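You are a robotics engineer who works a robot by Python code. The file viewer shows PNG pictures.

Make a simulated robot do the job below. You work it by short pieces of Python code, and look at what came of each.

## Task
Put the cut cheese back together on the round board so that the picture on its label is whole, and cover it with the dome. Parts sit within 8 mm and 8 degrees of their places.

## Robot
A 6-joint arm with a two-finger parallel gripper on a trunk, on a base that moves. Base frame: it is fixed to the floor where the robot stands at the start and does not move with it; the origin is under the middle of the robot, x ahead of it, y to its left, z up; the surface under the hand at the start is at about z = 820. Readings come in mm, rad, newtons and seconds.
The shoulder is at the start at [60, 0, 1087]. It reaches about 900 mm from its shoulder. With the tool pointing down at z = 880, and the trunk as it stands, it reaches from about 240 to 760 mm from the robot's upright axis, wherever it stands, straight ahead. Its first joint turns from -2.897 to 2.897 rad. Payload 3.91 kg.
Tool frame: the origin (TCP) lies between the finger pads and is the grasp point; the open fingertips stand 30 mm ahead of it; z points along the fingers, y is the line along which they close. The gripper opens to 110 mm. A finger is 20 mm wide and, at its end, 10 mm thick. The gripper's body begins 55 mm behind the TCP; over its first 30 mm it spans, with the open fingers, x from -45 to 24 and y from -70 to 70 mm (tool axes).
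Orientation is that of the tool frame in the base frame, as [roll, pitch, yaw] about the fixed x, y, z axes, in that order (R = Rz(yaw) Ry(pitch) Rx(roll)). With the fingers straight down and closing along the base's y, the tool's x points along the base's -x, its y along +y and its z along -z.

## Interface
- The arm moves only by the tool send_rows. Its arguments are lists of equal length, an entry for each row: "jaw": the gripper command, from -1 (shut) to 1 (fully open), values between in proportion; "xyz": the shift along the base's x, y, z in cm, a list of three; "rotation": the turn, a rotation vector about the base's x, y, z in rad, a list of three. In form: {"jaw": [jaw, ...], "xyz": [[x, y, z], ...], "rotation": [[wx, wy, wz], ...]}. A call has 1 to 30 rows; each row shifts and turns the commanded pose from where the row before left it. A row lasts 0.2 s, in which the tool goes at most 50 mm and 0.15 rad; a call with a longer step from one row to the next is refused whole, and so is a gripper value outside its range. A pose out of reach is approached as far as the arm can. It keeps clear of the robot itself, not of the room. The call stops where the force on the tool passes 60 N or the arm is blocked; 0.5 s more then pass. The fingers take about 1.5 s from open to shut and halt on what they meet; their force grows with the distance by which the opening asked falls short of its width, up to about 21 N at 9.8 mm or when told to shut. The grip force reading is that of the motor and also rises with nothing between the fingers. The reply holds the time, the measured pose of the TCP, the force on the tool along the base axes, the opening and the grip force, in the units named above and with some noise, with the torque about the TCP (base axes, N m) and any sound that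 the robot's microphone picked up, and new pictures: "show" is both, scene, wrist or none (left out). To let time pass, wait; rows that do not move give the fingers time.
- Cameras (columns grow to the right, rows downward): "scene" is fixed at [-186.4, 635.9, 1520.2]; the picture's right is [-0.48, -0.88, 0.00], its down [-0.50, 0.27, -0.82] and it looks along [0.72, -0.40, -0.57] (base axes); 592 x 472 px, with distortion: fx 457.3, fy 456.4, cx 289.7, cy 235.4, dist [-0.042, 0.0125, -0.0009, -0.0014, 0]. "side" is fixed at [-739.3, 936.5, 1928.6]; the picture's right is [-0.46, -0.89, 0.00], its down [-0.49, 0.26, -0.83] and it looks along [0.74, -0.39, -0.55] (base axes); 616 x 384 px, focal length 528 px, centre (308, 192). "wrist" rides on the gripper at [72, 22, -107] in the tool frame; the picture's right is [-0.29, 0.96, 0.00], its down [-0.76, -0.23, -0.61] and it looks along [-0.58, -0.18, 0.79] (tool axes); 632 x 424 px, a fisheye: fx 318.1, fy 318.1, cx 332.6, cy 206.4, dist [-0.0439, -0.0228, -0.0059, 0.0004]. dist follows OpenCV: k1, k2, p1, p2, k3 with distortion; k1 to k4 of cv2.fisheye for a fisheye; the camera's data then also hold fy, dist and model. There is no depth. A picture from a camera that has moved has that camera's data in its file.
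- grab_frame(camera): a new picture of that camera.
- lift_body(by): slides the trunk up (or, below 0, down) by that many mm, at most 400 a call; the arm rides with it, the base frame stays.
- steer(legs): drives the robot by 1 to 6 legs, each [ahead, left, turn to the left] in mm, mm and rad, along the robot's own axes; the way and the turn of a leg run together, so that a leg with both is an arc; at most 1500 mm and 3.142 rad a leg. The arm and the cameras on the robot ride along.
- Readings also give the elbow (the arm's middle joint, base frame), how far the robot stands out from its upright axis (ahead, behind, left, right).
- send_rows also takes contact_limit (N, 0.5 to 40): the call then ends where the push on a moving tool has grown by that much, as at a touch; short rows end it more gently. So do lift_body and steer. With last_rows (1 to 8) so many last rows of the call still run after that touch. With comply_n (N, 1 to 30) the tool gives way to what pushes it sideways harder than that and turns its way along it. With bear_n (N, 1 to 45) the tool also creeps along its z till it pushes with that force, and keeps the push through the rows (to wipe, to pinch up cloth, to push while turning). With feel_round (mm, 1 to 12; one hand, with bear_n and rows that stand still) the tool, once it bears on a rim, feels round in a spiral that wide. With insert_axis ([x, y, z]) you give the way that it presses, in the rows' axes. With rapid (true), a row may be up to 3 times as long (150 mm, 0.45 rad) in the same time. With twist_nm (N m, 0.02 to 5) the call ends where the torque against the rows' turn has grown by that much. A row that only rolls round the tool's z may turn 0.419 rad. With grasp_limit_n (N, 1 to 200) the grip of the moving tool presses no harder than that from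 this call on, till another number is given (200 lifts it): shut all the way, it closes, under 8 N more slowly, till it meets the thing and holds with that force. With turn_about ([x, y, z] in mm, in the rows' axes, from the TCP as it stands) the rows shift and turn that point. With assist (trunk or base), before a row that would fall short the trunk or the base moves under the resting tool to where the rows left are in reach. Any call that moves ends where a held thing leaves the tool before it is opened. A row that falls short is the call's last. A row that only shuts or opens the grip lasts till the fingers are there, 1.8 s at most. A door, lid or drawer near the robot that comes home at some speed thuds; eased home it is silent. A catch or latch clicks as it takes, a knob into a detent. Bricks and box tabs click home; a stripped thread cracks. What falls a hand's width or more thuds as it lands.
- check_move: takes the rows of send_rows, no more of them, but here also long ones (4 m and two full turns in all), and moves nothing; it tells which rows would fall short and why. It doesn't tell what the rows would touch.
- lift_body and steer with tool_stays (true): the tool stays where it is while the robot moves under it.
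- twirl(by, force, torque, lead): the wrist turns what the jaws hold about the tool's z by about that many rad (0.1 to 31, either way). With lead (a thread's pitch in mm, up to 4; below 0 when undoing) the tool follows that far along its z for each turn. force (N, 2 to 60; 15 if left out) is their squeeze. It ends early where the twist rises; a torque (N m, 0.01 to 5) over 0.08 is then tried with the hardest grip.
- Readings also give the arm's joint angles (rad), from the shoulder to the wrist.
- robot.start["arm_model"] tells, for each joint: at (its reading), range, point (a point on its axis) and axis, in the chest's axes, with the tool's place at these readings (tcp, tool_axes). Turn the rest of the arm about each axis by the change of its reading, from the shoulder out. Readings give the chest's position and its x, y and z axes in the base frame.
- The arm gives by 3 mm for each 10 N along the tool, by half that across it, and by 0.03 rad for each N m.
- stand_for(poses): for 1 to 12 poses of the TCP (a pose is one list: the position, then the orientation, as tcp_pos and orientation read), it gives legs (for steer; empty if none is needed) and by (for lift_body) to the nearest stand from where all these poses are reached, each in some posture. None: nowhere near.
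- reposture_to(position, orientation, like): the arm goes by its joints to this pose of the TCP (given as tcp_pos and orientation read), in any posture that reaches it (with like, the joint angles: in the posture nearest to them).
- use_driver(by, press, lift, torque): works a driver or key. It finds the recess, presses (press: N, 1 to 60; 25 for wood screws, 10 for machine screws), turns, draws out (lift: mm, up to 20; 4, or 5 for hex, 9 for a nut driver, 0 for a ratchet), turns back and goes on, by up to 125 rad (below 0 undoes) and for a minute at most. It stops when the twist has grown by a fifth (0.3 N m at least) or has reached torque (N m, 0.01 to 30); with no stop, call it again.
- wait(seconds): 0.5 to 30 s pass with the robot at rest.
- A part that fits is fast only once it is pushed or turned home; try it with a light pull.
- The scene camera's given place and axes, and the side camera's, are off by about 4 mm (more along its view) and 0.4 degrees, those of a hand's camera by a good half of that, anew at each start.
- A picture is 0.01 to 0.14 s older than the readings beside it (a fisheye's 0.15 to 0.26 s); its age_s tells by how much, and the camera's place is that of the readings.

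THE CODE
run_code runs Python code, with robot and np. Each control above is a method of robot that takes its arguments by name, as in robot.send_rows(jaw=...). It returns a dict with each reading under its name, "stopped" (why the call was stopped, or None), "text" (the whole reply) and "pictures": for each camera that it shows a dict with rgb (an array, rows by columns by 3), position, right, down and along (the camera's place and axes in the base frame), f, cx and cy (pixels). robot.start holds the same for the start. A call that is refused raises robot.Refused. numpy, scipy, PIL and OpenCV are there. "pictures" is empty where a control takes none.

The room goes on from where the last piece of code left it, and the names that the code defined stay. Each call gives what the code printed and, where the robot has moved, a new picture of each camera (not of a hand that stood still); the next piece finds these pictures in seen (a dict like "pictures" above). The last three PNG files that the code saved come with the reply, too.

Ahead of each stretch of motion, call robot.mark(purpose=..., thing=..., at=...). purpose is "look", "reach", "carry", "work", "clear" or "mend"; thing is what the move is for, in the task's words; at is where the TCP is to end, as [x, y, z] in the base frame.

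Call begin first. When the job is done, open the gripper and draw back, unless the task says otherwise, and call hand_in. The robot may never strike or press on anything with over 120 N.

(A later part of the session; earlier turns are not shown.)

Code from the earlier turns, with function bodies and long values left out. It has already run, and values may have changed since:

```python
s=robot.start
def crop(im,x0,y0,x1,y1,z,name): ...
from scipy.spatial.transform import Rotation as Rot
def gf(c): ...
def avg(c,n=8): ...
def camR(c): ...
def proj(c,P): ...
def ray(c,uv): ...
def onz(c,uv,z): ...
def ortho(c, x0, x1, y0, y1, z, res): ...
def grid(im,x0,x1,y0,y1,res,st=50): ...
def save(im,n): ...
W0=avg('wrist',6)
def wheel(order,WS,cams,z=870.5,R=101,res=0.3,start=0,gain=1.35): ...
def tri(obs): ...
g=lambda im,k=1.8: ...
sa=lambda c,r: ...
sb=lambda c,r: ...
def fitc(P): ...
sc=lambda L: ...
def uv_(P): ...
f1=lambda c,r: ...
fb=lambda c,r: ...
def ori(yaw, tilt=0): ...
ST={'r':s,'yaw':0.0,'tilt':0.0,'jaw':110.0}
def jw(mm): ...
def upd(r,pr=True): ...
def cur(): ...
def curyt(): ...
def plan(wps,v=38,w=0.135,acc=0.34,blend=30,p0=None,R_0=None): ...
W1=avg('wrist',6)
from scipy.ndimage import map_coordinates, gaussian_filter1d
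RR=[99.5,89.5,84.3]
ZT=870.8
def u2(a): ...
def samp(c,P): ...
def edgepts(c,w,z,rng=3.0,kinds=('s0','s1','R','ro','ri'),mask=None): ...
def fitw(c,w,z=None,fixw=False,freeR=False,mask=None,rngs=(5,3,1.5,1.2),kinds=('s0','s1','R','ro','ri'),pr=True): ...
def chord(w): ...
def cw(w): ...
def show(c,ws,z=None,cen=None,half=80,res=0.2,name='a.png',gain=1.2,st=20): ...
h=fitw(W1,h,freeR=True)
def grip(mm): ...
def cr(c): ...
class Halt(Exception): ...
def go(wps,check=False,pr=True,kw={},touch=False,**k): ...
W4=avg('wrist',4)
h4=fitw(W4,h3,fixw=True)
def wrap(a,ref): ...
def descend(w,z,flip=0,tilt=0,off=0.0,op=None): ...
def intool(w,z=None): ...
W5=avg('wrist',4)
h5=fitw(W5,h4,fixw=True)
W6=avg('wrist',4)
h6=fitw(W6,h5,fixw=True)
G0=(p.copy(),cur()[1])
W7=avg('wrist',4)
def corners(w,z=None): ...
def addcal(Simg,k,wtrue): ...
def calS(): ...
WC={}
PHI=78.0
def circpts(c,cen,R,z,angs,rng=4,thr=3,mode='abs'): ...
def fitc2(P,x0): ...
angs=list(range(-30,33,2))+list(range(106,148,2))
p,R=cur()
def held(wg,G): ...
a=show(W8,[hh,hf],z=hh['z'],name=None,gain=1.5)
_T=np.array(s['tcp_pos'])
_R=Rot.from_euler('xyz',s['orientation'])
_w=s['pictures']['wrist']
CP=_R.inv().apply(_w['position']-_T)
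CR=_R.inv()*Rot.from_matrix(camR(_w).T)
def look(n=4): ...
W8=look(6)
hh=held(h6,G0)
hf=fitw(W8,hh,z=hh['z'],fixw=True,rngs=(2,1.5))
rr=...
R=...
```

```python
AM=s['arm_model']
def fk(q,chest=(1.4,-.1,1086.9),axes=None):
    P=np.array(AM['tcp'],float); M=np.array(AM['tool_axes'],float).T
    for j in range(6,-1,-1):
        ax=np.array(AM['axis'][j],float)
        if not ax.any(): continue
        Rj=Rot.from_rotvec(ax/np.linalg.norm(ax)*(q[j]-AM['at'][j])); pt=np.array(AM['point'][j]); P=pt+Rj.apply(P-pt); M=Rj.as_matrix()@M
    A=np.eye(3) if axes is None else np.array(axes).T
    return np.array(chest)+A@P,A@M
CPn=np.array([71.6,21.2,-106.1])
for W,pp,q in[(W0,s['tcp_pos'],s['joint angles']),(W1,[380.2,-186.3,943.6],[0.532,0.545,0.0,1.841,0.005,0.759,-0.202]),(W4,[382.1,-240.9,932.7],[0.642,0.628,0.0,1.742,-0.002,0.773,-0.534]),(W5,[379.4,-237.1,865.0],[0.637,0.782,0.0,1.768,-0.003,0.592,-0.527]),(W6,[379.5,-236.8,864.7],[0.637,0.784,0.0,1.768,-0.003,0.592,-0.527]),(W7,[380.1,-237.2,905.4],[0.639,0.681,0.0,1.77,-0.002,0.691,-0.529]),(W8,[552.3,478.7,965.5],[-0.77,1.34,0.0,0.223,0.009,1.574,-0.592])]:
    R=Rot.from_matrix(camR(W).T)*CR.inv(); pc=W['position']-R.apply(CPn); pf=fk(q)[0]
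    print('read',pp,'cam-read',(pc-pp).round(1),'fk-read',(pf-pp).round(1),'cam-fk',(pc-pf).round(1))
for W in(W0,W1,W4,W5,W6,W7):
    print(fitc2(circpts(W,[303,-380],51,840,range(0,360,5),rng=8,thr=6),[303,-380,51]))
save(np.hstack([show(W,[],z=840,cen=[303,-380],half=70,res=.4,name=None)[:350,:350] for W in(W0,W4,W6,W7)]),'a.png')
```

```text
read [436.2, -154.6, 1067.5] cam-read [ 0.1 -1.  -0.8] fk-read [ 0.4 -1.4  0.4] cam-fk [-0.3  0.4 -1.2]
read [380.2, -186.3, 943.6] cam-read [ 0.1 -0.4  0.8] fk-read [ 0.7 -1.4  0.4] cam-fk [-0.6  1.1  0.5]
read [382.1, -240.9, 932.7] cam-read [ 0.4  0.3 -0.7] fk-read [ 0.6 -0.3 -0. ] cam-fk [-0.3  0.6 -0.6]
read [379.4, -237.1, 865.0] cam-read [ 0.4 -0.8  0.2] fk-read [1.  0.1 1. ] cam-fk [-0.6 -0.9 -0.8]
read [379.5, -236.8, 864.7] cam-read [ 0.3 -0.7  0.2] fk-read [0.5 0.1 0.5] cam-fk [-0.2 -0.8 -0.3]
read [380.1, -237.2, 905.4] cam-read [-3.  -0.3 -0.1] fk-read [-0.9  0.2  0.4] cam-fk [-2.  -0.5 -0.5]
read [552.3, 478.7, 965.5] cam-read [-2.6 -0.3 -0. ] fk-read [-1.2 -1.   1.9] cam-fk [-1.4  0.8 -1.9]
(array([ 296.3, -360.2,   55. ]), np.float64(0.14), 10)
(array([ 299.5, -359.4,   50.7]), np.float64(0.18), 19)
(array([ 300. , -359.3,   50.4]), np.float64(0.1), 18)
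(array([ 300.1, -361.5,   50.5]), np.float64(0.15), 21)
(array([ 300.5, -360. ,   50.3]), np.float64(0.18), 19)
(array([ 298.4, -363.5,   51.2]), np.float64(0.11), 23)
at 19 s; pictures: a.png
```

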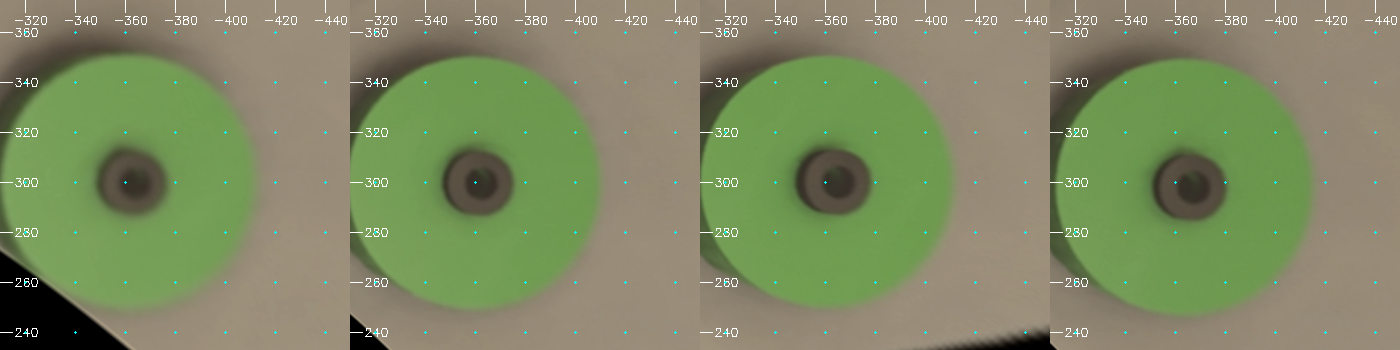

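```python
CPn=np.array([71.8,21.5,-106.5])
def repose(W,p,R):
    W=dict(W); M=(R*CR).as_matrix(); W.update(position=p+R.apply(CPn),right=M[:,0],down=M[:,1],along=M[:,2]); return W
def upd(r,pr=True):
    ST['raw']=r; ST['r']=r
    if pr: print('t',r['time_s'],'tcp',r['tcp_pos'],'ori',r['orientation'],'F',r['contact_force'],'T',r['ft_torque'],'w',r['grip_width'],r['gripper_force'],'q',r['joint angles'],'stop',r['stopped'])
    return r
def look(n=4):
    W=avg('wrist',n); r=ST['raw']; Rc=Rot.from_matrix(camR(W).T)*CR.inv(); pc=W['position']-Rc.apply(CPn)
    Rr=Rot.from_euler('xyz',r['orientation']); pf=fk(r['joint angles'],r['chest position'],r['chest axes'])[0]
    p=.45*np.array(r['tcp_pos'])+.33*pc+.22*pf; R=Rot.concatenate([Rc,Rr]).mean()
    ST['r']=dict(r,tcp_pos=p.round(2).tolist(),orientation=R.as_euler('xyz').round(4).tolist())
    print('fused',ST['r']['tcp_pos'],ST['r']['orientation'],'cam-read',(pc-r['tcp_pos']).round(1),'fk-read',(pf-r['tcp_pos']).round(1))
    return repose(W,p,R)
ST['raw']=dict(ST['r'],tcp_pos=[552.3,478.7,965.5],orientation=[3.135,0.006,-1.783])
W8=look(6)
hh=held(h6,G0); hf=fitw(W8,hh,z=hh['z'],fixw=True,rngs=(3,2,1.5)); apT,dT=intool(hf)
b=fitc2(circpts(W8,[528,389],109,838,angs,mode='dark'),[531,388,108]); print('disc',b); BC=b[0][:2]
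def target(apT,dT,th,ap,tilt=0):
    """tool xy,yaw so that held wedge has apex ap, direction th(deg)"""
    d0=ori(0,tilt).apply(dT); yaw=wrap(th-np.degrees(np.arctan2(d0[1],d0[0])),ST['yaw'])
    return np.array(ap)-ori(yaw,tilt).apply(apT)[:2],yaw
DEL=1.5
q,yaw=target(apT,dT,PHI,BC+DEL*u2(np.radians(PHI))); print(q,yaw)
def touchdown(z_to,lim=4,step=2.0):
    p,_=cur(); n=int(np.ceil((p[2]-z_to)/step)); j=-1.0
    r=robot.send_rows(jaw=[j]*n,xyz=[[0,0,-step/10]]*n,rotation=[[0,0,0]]*n,contact_limit=lim); upd(r); return r
go([([q[0],q[1],893],yaw,0,0)],v=25)
touchdown(876)
W9=look()
```

```text
fused [551.09, 478.9, 965.56] [3.1346, 0.0068, -1.7822] cam-read [-2.3 -0.1 -0.4] fk-read [-2.1  1.1  0.9]
ap [532.5 394.5] th 78.73 w 57.11 R [99.5 89.5 84.3] n {'s0': 45, 's1': 41, 'R': 30, 'ro': 31, 'ri': 31} mad 0.21 chord [549.5 480.3]
in tool: apex [86.3  0.5 -6.7] chord [-1.   1.8 -6.1] dir [-1.     0.015  0.007]
disc (array([528.7, 389. , 109.2]), np.float64(0.13), 52)
[548.74164223 474.52562977] 77.15531491353806
t 20.4 tcp [547.5, 474.5, 892.1] ori [-3.135, -0.006, -1.788] F [0.5, -0.6, -2.8] T [0.05, -0.03, -0.03] w 95.1 20.8 q [-0.773, 1.382, 0.0, 0.354, -0.007, 1.405, -0.578] stop None
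t 22.0 tcp [547.7, 475.5, 887.4] ori [-3.137, -0.006, -1.788] F [-0.9, 0.4, -1.8] T [0.05, -0.02, 0.03] w 95.1 21.0 q [-0.775, 1.398, 0.0, 0.34, -0.007, 1.405, -0.576] stop stopped in row 5: the force on the tool changed by as much as was asked; the commanded pose now lies on the row's line, as far along as the tool got
fused [547.13, 475.57, 887.45] [-3.1366, -0.006, -1.7887] cam-read [-0.8 -0.2 -0.2] fk-read [-1.4  0.6  0.6]
at 22 s; pictures: scene, wrist, side
```

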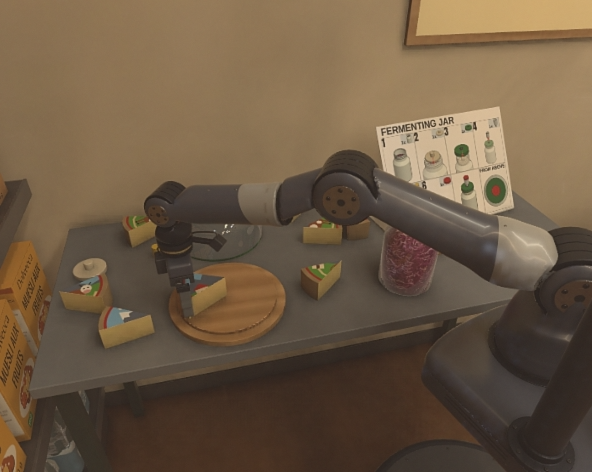

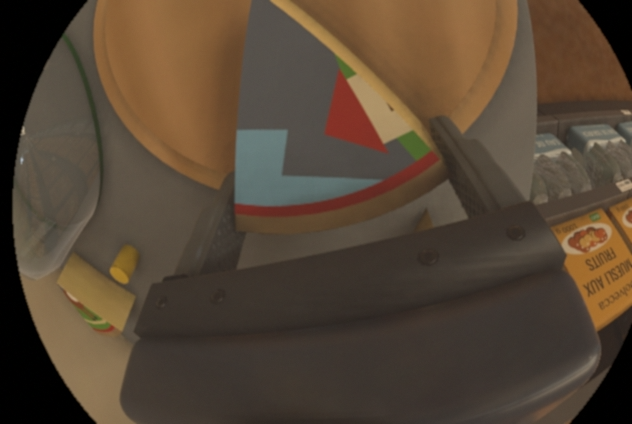

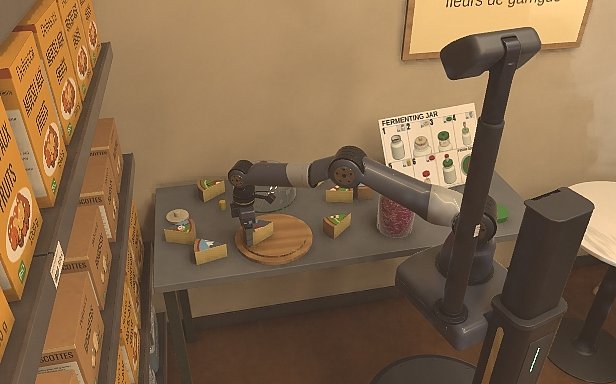

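```python
angs9=list(range(-50,36,2))+list(range(125,200,2))
for z in (836,839,842,845):
    print(z,'W8',fitc2(circpts(W8,BC,109-(z-838)*.4,z,angs,mode='dark'),[*BC,108]),'W9',fitc2(circpts(W9,BC,109-(z-838)*.65,z,angs9,mode='dark',rng=3),[*BC,108]),
      'rim8',fitc2(circpts(W8,BC,127-(z-838)*.45,z-5,angs),[*BC,125]),'rim9',fitc2(circpts(W9,BC,127-(z-838)*.7,z-5,angs9),[*BC,125]))
show(W9,[],z=842,cen=BC,half=140,res=.3)
```

```text
836 W8 (array([528.8, 388.8, 110.1]), np.float64(0.13), 52) W9 (array([529.3, 389.4, 111.2]), np.float64(0.07), 46) rim8 (array([528.7, 389. , 128.7]), np.float64(0.03), 53) rim9 (array([529.1, 389.7, 128.8]), np.float64(0.04), 53)
839 W8 (array([528.7, 389. , 108.7]), np.float64(0.13), 52) W9 (array([529. , 389.8, 109.1]), np.float64(0.09), 46) rim8 (array([528.5, 389.3, 127.1]), np.float64(0.03), 53) rim9 (array([528.8, 390.2, 126.5]), np.float64(0.05), 53)
842 W8 (array([528.5, 389.4, 107.3]), np.float64(0.13), 52) W9 (array([528.6, 390.2, 107. ]), np.float64(0.09), 46) rim8 (array([528.4, 389.6, 125.5]), np.float64(0.03), 53) rim9 (array([528.4, 390.5, 124.1]), np.float64(0.05), 53)
845 W8 (array([528.3, 389.6, 105.9]), np.float64(0.13), 52) W9 (array([528.2, 390.6, 104.9]), np.float64(0.08), 46) rim8 (array([528.2, 389.9, 123.9]), np.float64(0.04), 53) rim9 (array([528.1, 390.9, 121.7]), np.float64(0.04), 53)
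at 22 s; pictures: a.png
```

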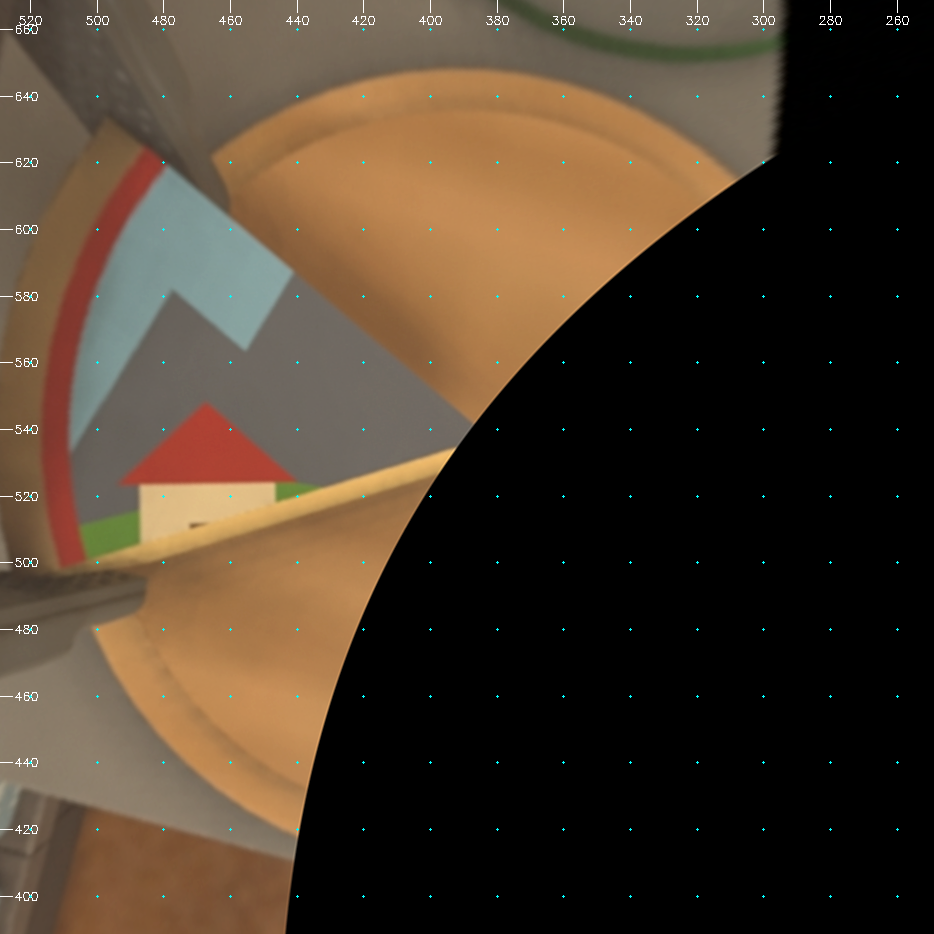

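```python
BC=np.array([528.6,389.7]); DZ=22.0; ZB=ZT+DZ
p,_=cur()
robot.mark(purpose='clear',thing='cheese wedge with the roof',at=[p[0],p[1],975])
grip(108)
go([([p[0],p[1],975],ST['yaw'],0,108)],v=28)
W10=look()
PL={}
PL['H']=fitw(W10,dict(ap=BC+DEL*u2(np.radians(PHI)),th=np.radians(PHI),w=h['w']),z=ZB,fixw=True,rngs=(3,2,1.5))
print('offset',PL['H']['ap']-BC)
show(W10,[PL['H']],z=ZB)
pose=lambda xy,z,yaw,tilt=0:[float(xy[0]),float(xy[1]),z,*ori(yaw,tilt).as_euler('xyz').tolist()]
ps=[pose(chord(WC['C']),862,86),pose(chord(WC['C']),950,86),pose(chord(WC['D']),862,-33,12),pose(chord(WC['B']),862,76),pose(chord(WC['F']),862,-17),pose(BC+120*u2(np.radians(212)),885,-148),pose(BC+92*u2(np.radians(167)),885,167),pose([781,310],1030,0)]
print(robot.stand_for(poses=ps))
```

```text
t 22.5 tcp [547.2, 475.8, 887.8] ori [-3.137, -0.006, -1.788] F [-0.5, 1.0, 0.6] T [-0.02, 0.03, -0.02] w 107.8 0.2 q [-0.775, 1.396, 0.0, 0.346, -0.007, 1.403, -0.576] stop None
t 24.2 tcp [546.1, 475.3, 974.0] ori [3.139, 0.002, -1.8] F [0.3, 0.5, 0.1] T [-0.05, 0.04, -0.04] w 107.8 0.1 q [-0.773, 1.297, 0.0, 0.288, 0.003, 1.557, -0.571] stop None
fused [546.0, 475.31, 974.04] [3.1389, 0.002, -1.799] cam-read [ 0.7 -0.1  0.2] fk-read [-1.5  0.2 -0.1]
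ap [528.8 390.8] th 78.42 w 57.11 R [99.5 89.5 84.3] n {'s0': 45, 's1': 35, 'R': 31, 'ro': 31, 'ri': 31} mad 0.12 chord [546.4 476.4]
offset [0.21595366 1.08677776]
{'stopped': None, 'text': 'legs: [[300.0, 225.0, 0.0]]\nby: -200.0', 'legs': [[300.0, 225.0, 0.0]], 'by': -200.0, 'pictures': {}}
at 24 s; pictures: scene, wrist, side, a.png
```

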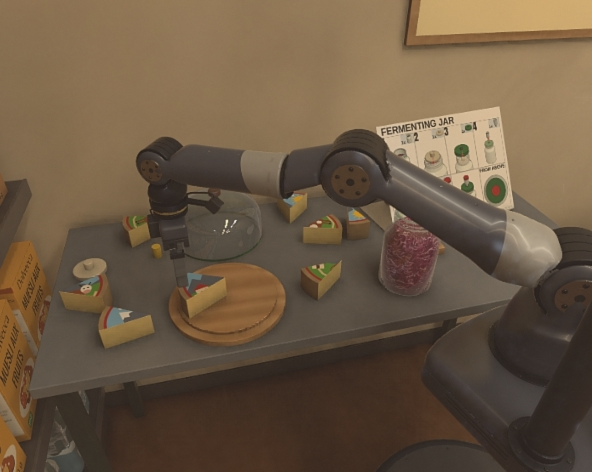

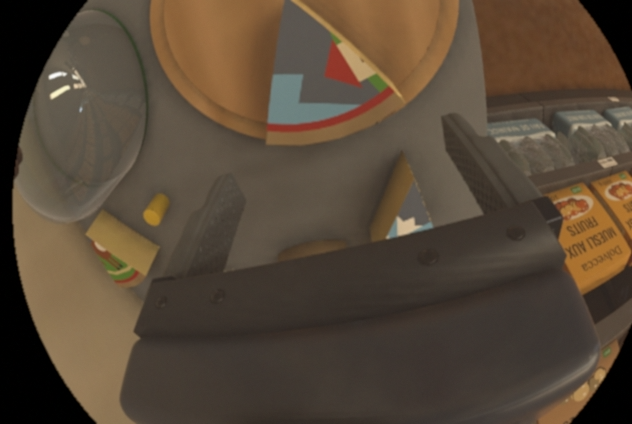

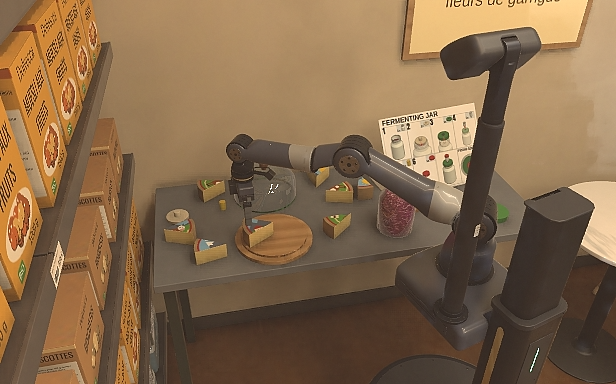

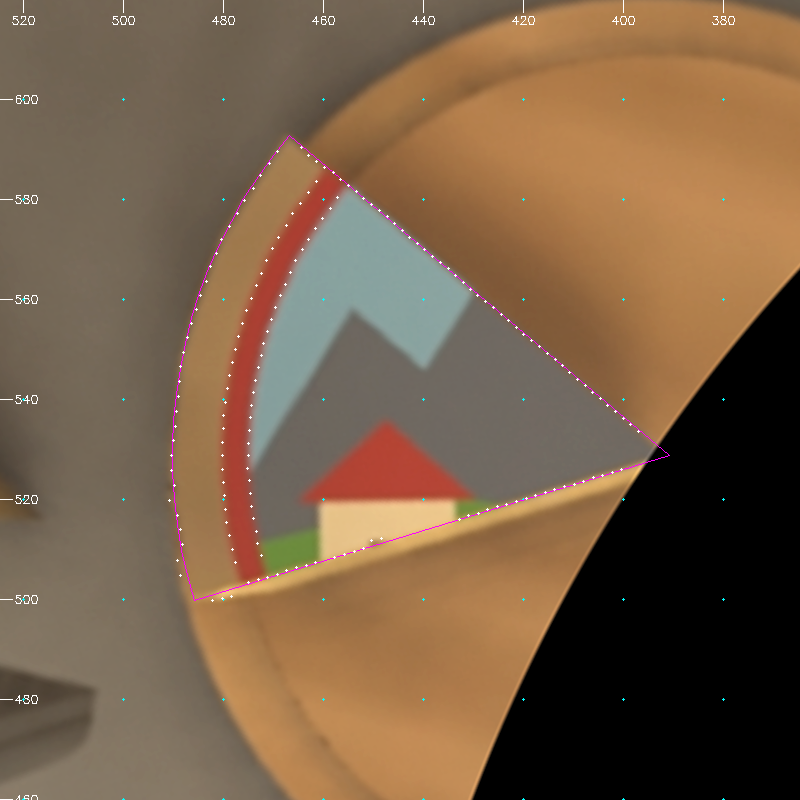

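```python
robot.mark(purpose='reach',thing='cheese wedge with the hind legs',at=[876,526,862])
r=robot.steer(legs=[[155,398,0]],tool_stays=True); upd(r); print(r['text'])
W11=look()
t=fitw(W11,PL['H'],z=ZB,fixw=True,rngs=(8,5,3,2,1.5)); show(W11,[t,PL['H']],z=ZB)
print('disc',fitc2(circpts(W11,BC,107.7,841,angs,mode='dark',rng=6),[*BC,108]))
```

```text
t 33.1 tcp [541.9, 474.3, 976.0] ori [3.138, 0.002, -1.801] F [0.8, 0.6, 0.5] T [0.01, 0.03, -0.03] w 107.8 0.0 q [-0.225, 0.405, 0.0, 1.925, 0.005, 0.812, -1.122] stop None
time_s: 33.1
tcp_pos: [541.9, 474.3, 976.0]
orientation: [3.138, 0.002, -1.801]
contact_force: [0.8, 0.6, 0.5]
ft_torque: [0.01, 0.03, -0.03]
grip_width: 107.8
gripper_force: 0.0
joint angles: [-0.225, 0.405, 0.0, 1.925, 0.005, 0.812, -1.122]
elbow: [324.5, 424.1, 1430.7]
trunk travel left (down, up): [-527.0, 63.0]
robot x, y, heading: [153.2, 395.1, -0.006]
stands out: [460.0, 296.0, 296.0, 296.0]
chest position: [152.2, 397.9, 1085.9]
chest axes: [[1.0, -0.0031, -0.0004], [0.0031, 1.0, -0.0006], [0.0004, 0.0006, 1.0]]
stops so far: 1, the hardest at 66 N
fused [542.16, 473.94, 975.26] [3.1382, 0.0035, -1.8025] cam-read [ 0.7 -0.1 -1.2] fk-read [ 0.2 -1.5 -1.6]
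ap [529.  390.3] th 78.34 w 57.11 R [99.5 89.5 84.3] n {'s0': 45, 's1': 44, 'R': 31, 'ro': 31, 'ri': 31} mad 0.1 chord [546.7 475.9]
disc (array([528.9, 388.7, 107.7]), np.float64(0.12), 53)
at 33 s; pictures: scene, wrist, side, a.png
```

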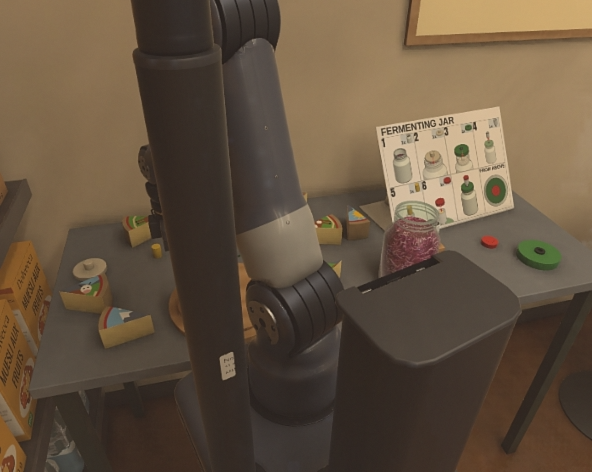

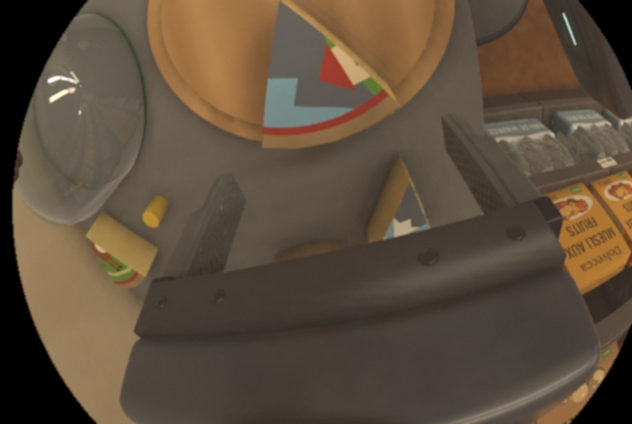

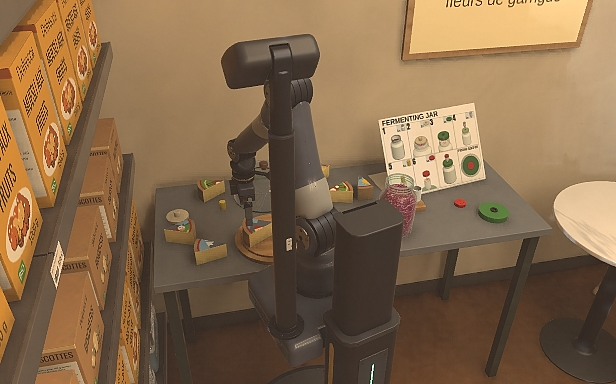

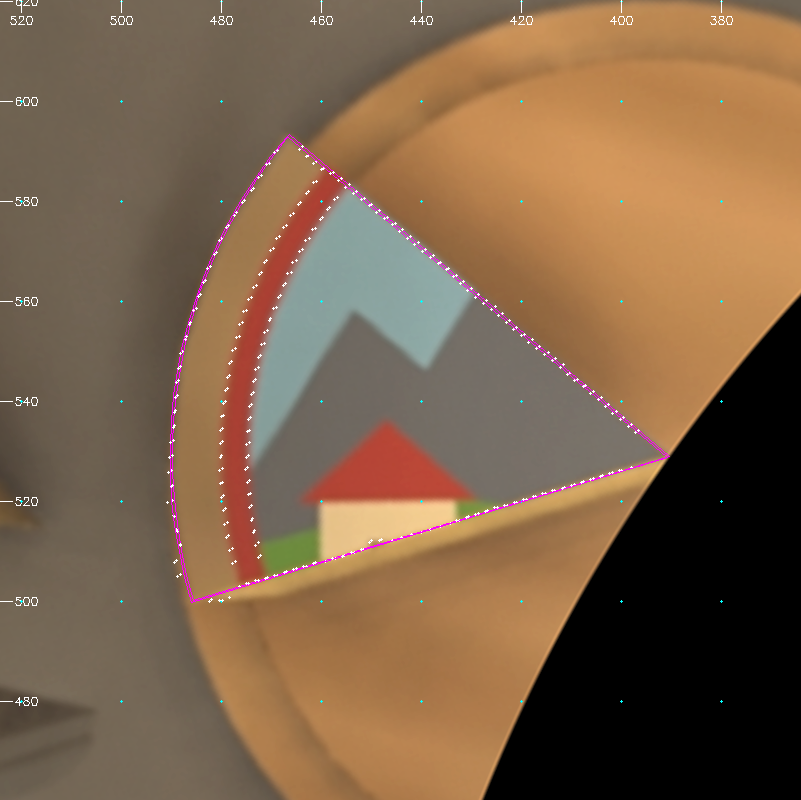

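```python
BC=np.array([528.7,389.3])
OFFS=np.array([-3.0,0.3])
def approach(k,flip,via=[],z=945,tilt=0,op=None,check=False,v=45):
    w=WC[k]; c=chord(w)+OFFS; yaw=wrap(np.degrees(w['th'])+180*flip,ST['yaw']); op=op or min(110,cw(w)+18)
    wp=via+[([c[0],c[1],z],yaw,tilt,op)]
    go(wp,check=True,v=v,blend=60)
    if check: return
    go(wp,v=v,blend=60)
    W=look(); f=fitw(W,dict(w,ap=w['ap']+OFFS),rngs=(7,5,3,2,1.5)); show(W,[f],half=100); intool(f); print('chord width',cw(f))
    return W,f
WCc,fC=approach('C',0)
```

```text
10 rows every row is in reach
t 35.6 tcp [875.8, 527.4, 945.1] ori [-3.141, -0.002, -1.645] F [0.0, 0.4, 0.6] T [0.0, -0.06, -0.03] w 97.9 0.0 q [-0.194, 1.304, 0.0, 0.363, -0.002, 1.473, -1.304] stop None
fused [875.5, 526.88, 944.41] [-3.1408, -0.0014, -1.6458] cam-read [-0.8 -0.7 -1.4] fk-read [-0.1 -1.3 -1. ]
ap [875.9 433.8] th 87.92 w 50.29 R [99.5 89.5 84.3] n {'s0': 44, 's1': 33, 'R': 27, 'ro': 27, 'ri': 27} mad 0.09 chord [879.2 523.8]
in tool: apex [92.7 -7.4 73.7] chord [ 2.7 -3.9 73.6] dir [-0.999  0.039 -0.001]
chord width 84.55826223114596
at 36 s; pictures: scene, wrist, side, a.png
```

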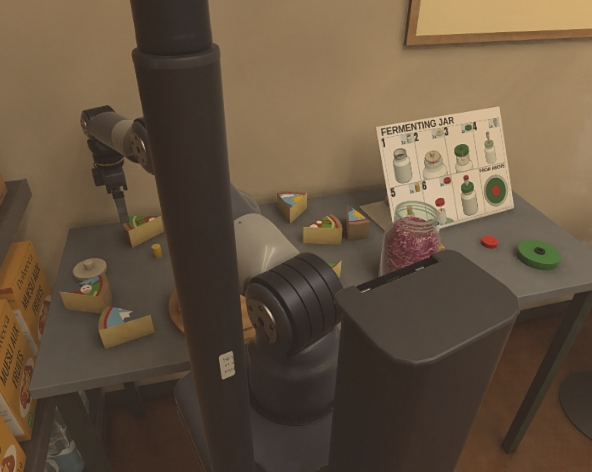

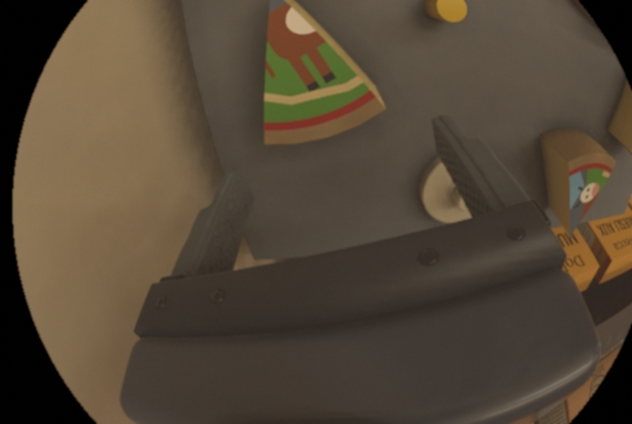

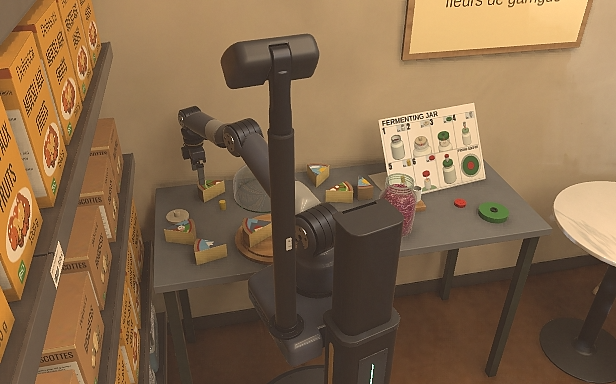

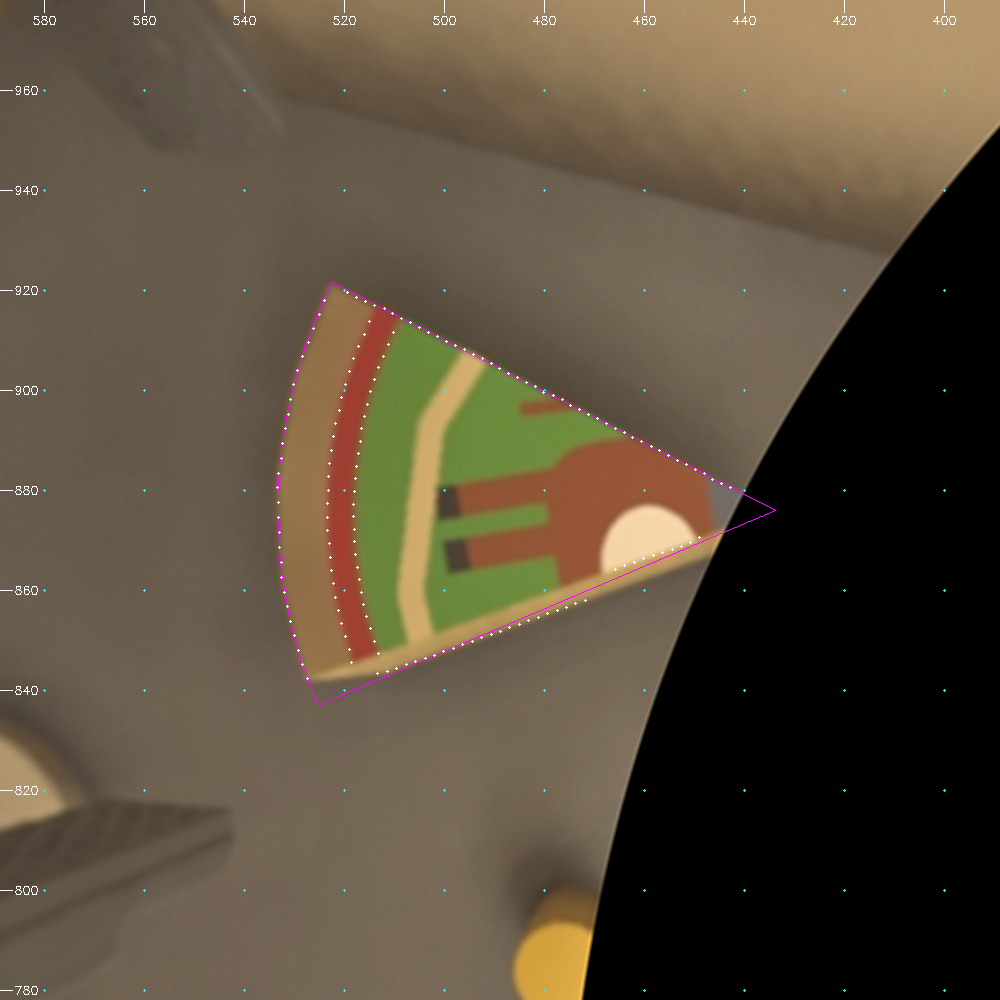

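```python
from scipy.signal import find_peaks
def edgepts(c,w,z,rng=3.0,kinds=('s0','s1','R','ro','ri'),mask=None):
    out=[]; ap=np.array(w['ap']); th,ww=w['th'],w['w']
    items=[]
    for kd,sg in(('s0',-1),('s1',1)):
        if kd in kinds:
            a=th+sg*ww/2
            for r in np.arange(8,98,2.): items.append((kd,ap+r*u2(a),u2(a+sg*np.pi/2)))
    for kd,r in zip(('R','ro','ri'),RR):
        if kd in kinds:
            for a in np.arange(th-ww/2+.05,th+ww/2-.05,.03): items.append((kd,ap+r*u2(a),u2(a)))
    im=c['rgb'].astype(float); H,Wd=im.shape[:2]
    for kd,p,n in items:
        rg=min(rng,3.5) if kd in('ro','ri') else rng
        ts=np.arange(-rg-1.5,rg+1.51,.1)
        P=np.c_[p[None]+ts[:,None]*n[None],np.full(len(ts),z)]
        uv=proj(c,P)
        if (uv<1).any() or (uv[:,0]>Wd-2).any() or (uv[:,1]>H-2).any(): continue
        v=np.stack([map_coordinates(im[...,k],[uv[:,1],uv[:,0]],order=1) for k in range(3)],-1)
        d=gaussian_filter1d(v,4,axis=0,order=1)*10
        if kd=='ro': gsc=d[:,1]
        elif kd=='ri': gsc=-d[:,0]+d[:,1]
        else: gsc=np.linalg.norm(d,axis=1)
        pk=[i for i in find_peaks(gsc,height=6)[0] if 13<=i<len(ts)-13]
        if not pk: continue
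        vis=(c['position'][:2]-p)@n*50/(c['position'][2]-z+50)
        if kd in('s0','s1') and vis>0.8:
            ch=lambda q:q[2]/q[0]<.63 and .74<q[1]/q[0]<.93
            pk=[i for i in pk if ch(v[min(i+min(12,int(vis*6)),len(ts)-1)]) and not ch(v[i-12])]
            if not pk: continue
            i=pk[0]
        else: i=max(pk,key=lambda i:gsc[i])
        out.append((kd,P[i,:2],gsc[i]))
    return out
fC=fitw(WCc,dict(fC,w=np.radians(47),th=np.radians(86.4)),rngs=(4,3,2,1.5)); show(WCc,[fC],half=70); intool(fC); print(cw(fC))
t=fitw(W4,h4,rngs=(3,2,1.5)); t=fitw(W5,h5,rngs=(3,2,1.5))
```

```text
ap [875.8 433.7] th 86.26 w 47.1 R [99.5 89.5 84.3] n {'s0': 44, 's1': 34, 'R': 25, 'ro': 25, 'ri': 0} mad 0.09 chord [881.8 524.8]
in tool: apex [92.7 -7.3 73.7] chord [ 1.5 -6.4 73.6] dir [-1.     0.01  -0.001]
79.51602884519701
ap [ 293.8 -226.9] th 353.72 w 57.03 R [99.5 89.5 84.3] n {'s0': 43, 's1': 3, 'R': 30, 'ro': 30, 'ri': 0} mad 0.1 chord [ 380.7 -236.5]
ap [ 293.7 -228.8] th -6.02 w 56.92 R [99.5 89.5 84.3] n {'s0': 44, 's1': 23, 'R': 30, 'ro': 30, 'ri': 0} mad 0.1 chord [ 380.7 -237.9]
at 36 s; pictures: a.png
```

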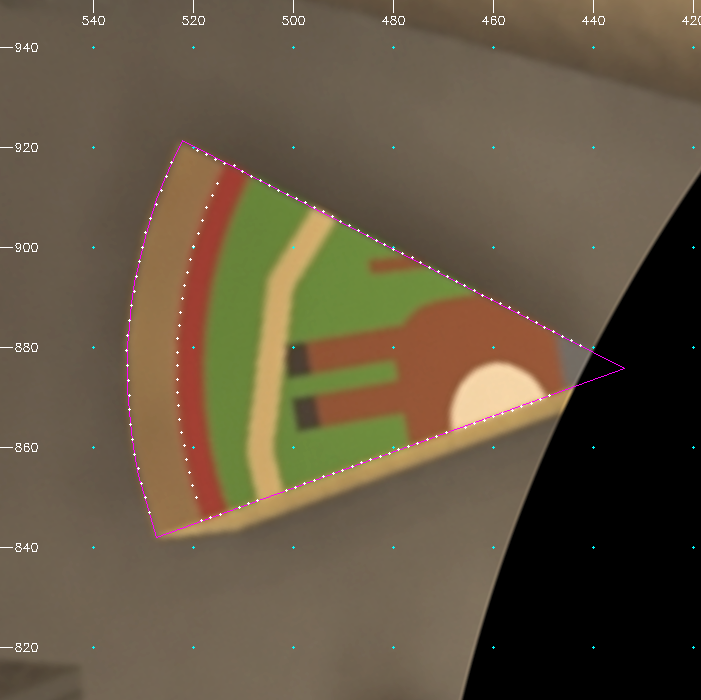

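```python
import inspect
_src_fix=True
_old=edgepts
def edgepts(c,w,z,rng=3.0,kinds=('s0','s1','R','ro','ri'),mask=None):
    out=_old(c,w,z,rng,tuple(k for k in kinds if k!='ri'),mask)
    if 'ri' in kinds:
        rg=min(rng,3.5); ts=np.arange(-rg-1.5,rg+1.51,.1)
        A=np.arange(w['th']-w['w']/2+.05,w['th']+w['w']/2-.05,.03)
        P=np.array(w['ap'])+(RR[2]+ts)[None,:,None]*u2(A).T[:,None,:]; P=np.concatenate([P,np.full(P.shape[:2]+(1,),z)],-1)
        v,ok=samp(c,P); d=gaussian_filter1d(v,4,axis=1,order=1)*10; gs=d[...,0]-d[...,1]
        for j in range(len(A)):
            pk=[i for i in find_peaks(gs[j],height=8)[0] if 13<=i<len(ts)-13]
            if ok[j].all() and pk:
                i=max(pk,key=lambda i:gs[j,i]); out.append(('ri',P[j,i,:2],gs[j,i]))
    return out
HOLD={}
def pick(k,f,flip,tilt=0,off=0.0,z=865,thing=''):
    robot.mark(purpose='reach',thing=thing,at=[*chord(f),z])
    descend(f,z,flip,tilt,off)
    W=look(); f1=fitw(W,f,fixw=True,rngs=(3,2,1.5)); intool(f1)
    if len(f1['E'])<40 or np.linalg.norm(chord(f1)-chord(f))>4: show(W,[f1]); raise Halt('wedge not where expected')
    grip(0)
    W=look(); f2=fitw(W,f1,fixw=True,rngs=(3,2,1.5)); apT,dT=intool(f2); show(W,[f2])
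    HOLD.update(k=k,w=f2,G=cur(),apT=apT,dT=dT,W=W,gw=ST['r']['grip_width'])
    print('grip',ST['r']['grip_width'],'chord',round(cw(f2),1),'w from grip',np.degrees(2*np.arcsin(ST['r']['grip_width']/2/RR[0])).round(2))
    if abs(ST['r']['grip_width']-cw(f2))>4: raise Halt('odd width')
pick('C',fC,0,off=1.0,thing='cheese wedge with the hind legs')
```

```text
t 39.2 tcp [883.2, 525.5, 864.9] ori [3.139, -0.001, -1.64] F [0.6, 0.1, -1.0] T [0.01, 0.01, -0.02] w 97.9 0.1 q [-0.19, 1.447, 0.0, 0.307, -0.002, 1.386, -1.316] stop None
fused [883.45, 525.25, 864.69] [3.1394, -0.0009, -1.6398] cam-read [ 0.4 -0.3 -0.9] fk-read [ 0.6 -0.6  0.4]
ap [875.3 431.8] th 85.6 w 47.1 R [99.5 89.5 84.3] n {'s0': 8, 's1': 32, 'R': 25, 'ro': 25, 'ri': 25} mad 0.19 chord [882.3 522.7]
in tool: apex [93.8  1.7 -6. ] chord [ 2.6  0.9 -6.1] dir [-1.    -0.008 -0.001]
t 40.4 tcp [882.7, 525.3, 865.1] ori [-3.141, 0.003, -1.633] F [0.0, -1.1, 0.1] T [0.03, -0.08, -0.04] w 79.6 20.3 q [-0.188, 1.442, 0.0, 0.321, 0.002, 1.377, -1.325] stop None
fused [882.64, 524.83, 864.6] [-3.1411, 0.0028, -1.6332] cam-read [-0.2 -0.5 -0.9] fk-read [ 0.  -1.4 -0.9]
ap [875.5 433.5] th 86.46 w 47.1 R [99.5 89.5 84.3] n {'s0': 43, 's1': 33, 'R': 25, 'ro': 25, 'ri': 25} mad 0.09 chord [881.1 524.6]
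in tool: apex [91.5  1.4 -6.5] chord [ 0.3  1.5 -6.2] dir [-1.     0.001  0.003]
grip 79.6 chord 79.5 w from grip 47.16
at 40 s; pictures: scene, wrist, side, a.png
```

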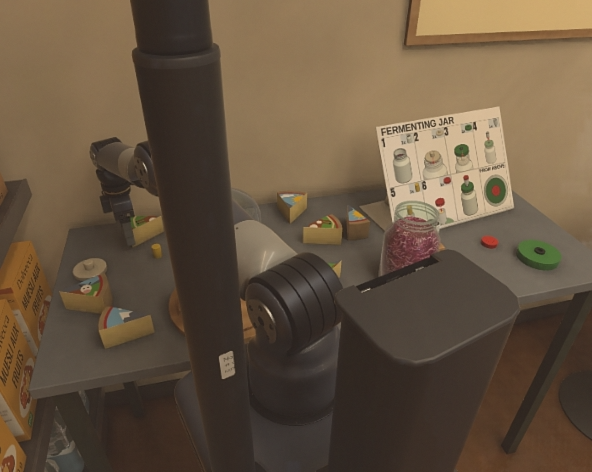

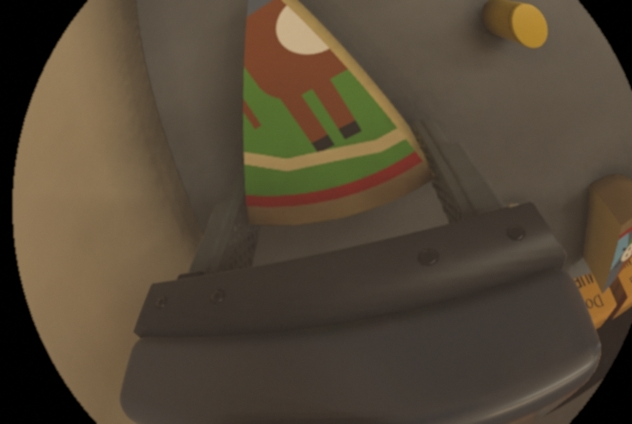

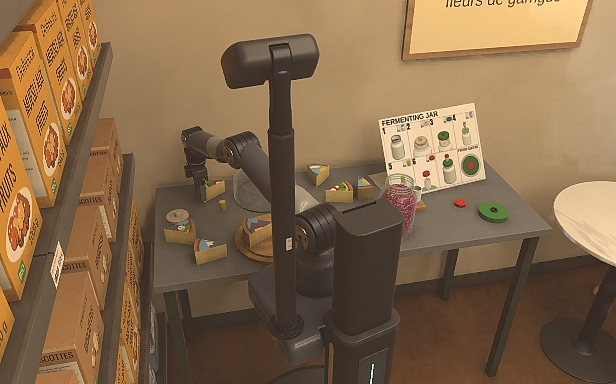

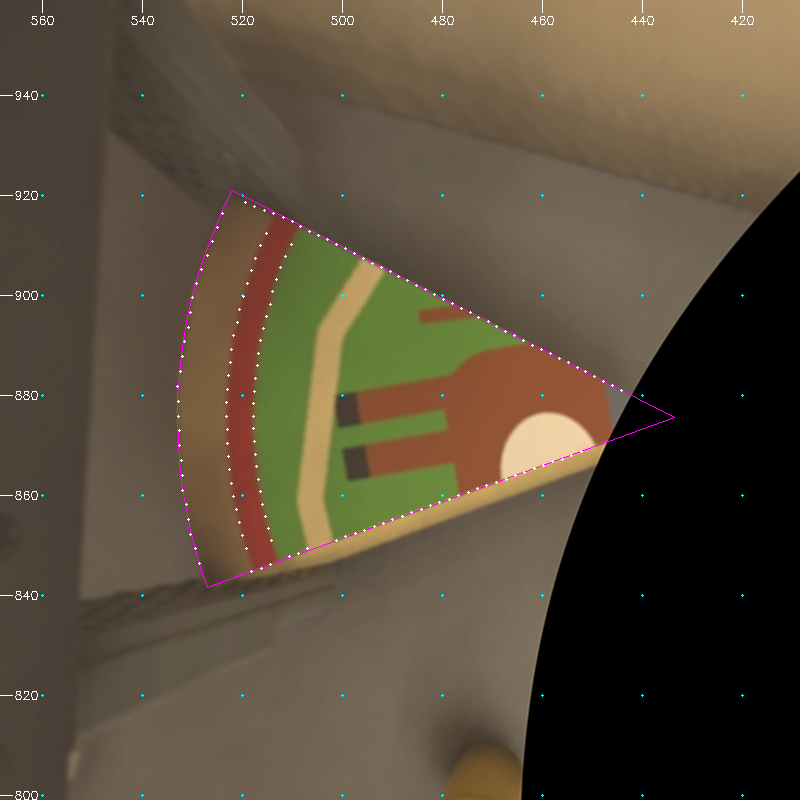

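```python
CPv=CPn+[0,-1.6,0]
def repose(W,p,R):
    W=dict(W); M=(R*CR).as_matrix(); W.update(position=p+R.apply(CPv),right=M[:,0],down=M[:,1],along=M[:,2]); return W
sh=-1.6*ori(78).apply([0,1,0])[:2]; BC=BC+sh; PL['H']=dict(PL['H'],ap=np.array([528.9,390.5])+sh); print(BC)
HOLD['apT']=HOLD['apT']+[0,-1.6,0]
WID=dict(H=57.1,G=37.1,C=47.1,E=42.3,B=49.0,F=33.5,D=50.0,A=40.8); ORD='HGCEBFDA'
def mids():
    g_=(360-sum(WID.values()))/8; m={}; a=78.4-WID['H']/2
    for k in ORD: m[k]=a+WID[k]/2; a+=WID[k]+g_
    return m
MID=mids(); print(MID)
def heldw():
    p,R=cur(); ap=p+R.apply(HOLD['apT']); d=R.apply(HOLD['dT']); return dict(ap=ap[:2],th=np.arctan2(d[1],d[0]),w=HOLD['w']['w'],z=ap[2])
def carry(k,yawref,d,thing,via=[],zl=965,zh=955,tilt=0,v=45,lift=(0,0)):
    th=MID[k]; q,yaw=target(HOLD['apT'],HOLD['dT'],th,BC+d*u2(np.radians(th)),tilt); yaw=wrap(yaw,yawref); p,_=cur()
    wp=[([p[0]+lift[0],p[1]+lift[1],zl],ST['yaw'],tilt,0)]+via+[([q[0],q[1],zh],yaw,tilt,0)]
    rows,_=plan(wp,v=v,blend=40); t=robot.check_move(**{a:b[:30] for a,b in rows.items()})['text']; print(len(rows['jaw']),t)
    if 'every row is in reach' not in t: raise Halt('reach')
    robot.mark(purpose='carry',thing=thing,at=[q[0],q[1],HOLD['G'][0][2]+DZ])
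    go(wp,v=v,blend=40)
    W=look(); hw=heldw(); f=fitw(W,hw,z=hw['z'],fixw=True,rngs=(2.5,1.5)); print('held pred',hw['ap'].round(1),np.degrees(hw['th']).round(2))
    return W,f
def wheelview(W,extra=[],name='a.png',z=None):
    return show(W,list(PL.values())+extra,z=z or ZB,cen=BC,half=135,res=.27,name=name,gain=1.3)
W12,f=carry('C',168,DEL,'cheese wedge with the hind legs',lift=(-12,0))
wheelview(W12)
print('disc',fitc2(circpts(W12,BC,107.7,841,range(205,270,2),mode='dark',rng=4),[*BC,108]))
t=fitw(W12,PL['H'],z=ZB,fixw=True,rngs=(3,2,1.5),kinds=('s0','R','ro','ri'))
```

```text
[530.26503616 388.96734129]
{'H': 78.4, 'G': 125.8875, 'C': 168.37500000000003, 'E': 213.46250000000003, 'B': 259.5, 'F': 301.13750000000005, 'D': 343.27500000000003, 'A': 389.0625}
15 every row is in reach
t 44.4 tcp [437.6, 409.2, 953.9] ori [3.142, 0.003, -0.204] F [-0.1, -0.1, -2.3] T [0.03, 0.06, 0.0] w 79.6 20.5 q [-0.047, 0.23, 0.0, 2.279, -0.002, 0.634, -2.892] stop None
fused [438.17, 408.76, 954.11] [-3.1413, 0.0025, -0.2045] cam-read [ 0.8 -1.4 -0.1] fk-read [1.4 0.1 1. ]
ap [527.8 390.4] th 168.39 w 47.1 R [99.5 89.5 84.3] n {'s0': 43, 's1': 31, 'R': 17, 'ro': 25, 'ri': 25} mad 0.08 chord [438.5 408.8]
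held pred [527.9 390.3] 168.32
disc (array([508.6, 370.6,  79. ]), np.float64(0.07), 9)
ap [547.5 327.6] th 495.29 w 57.11 R [99.5 89.5 84.3] n {'s0': 36, 'R': 0, 'ro': 0, 'ri': 0} mad 0.02 chord [485.4 389.1]
at 44 s; pictures: scene, wrist, side, a.png
```

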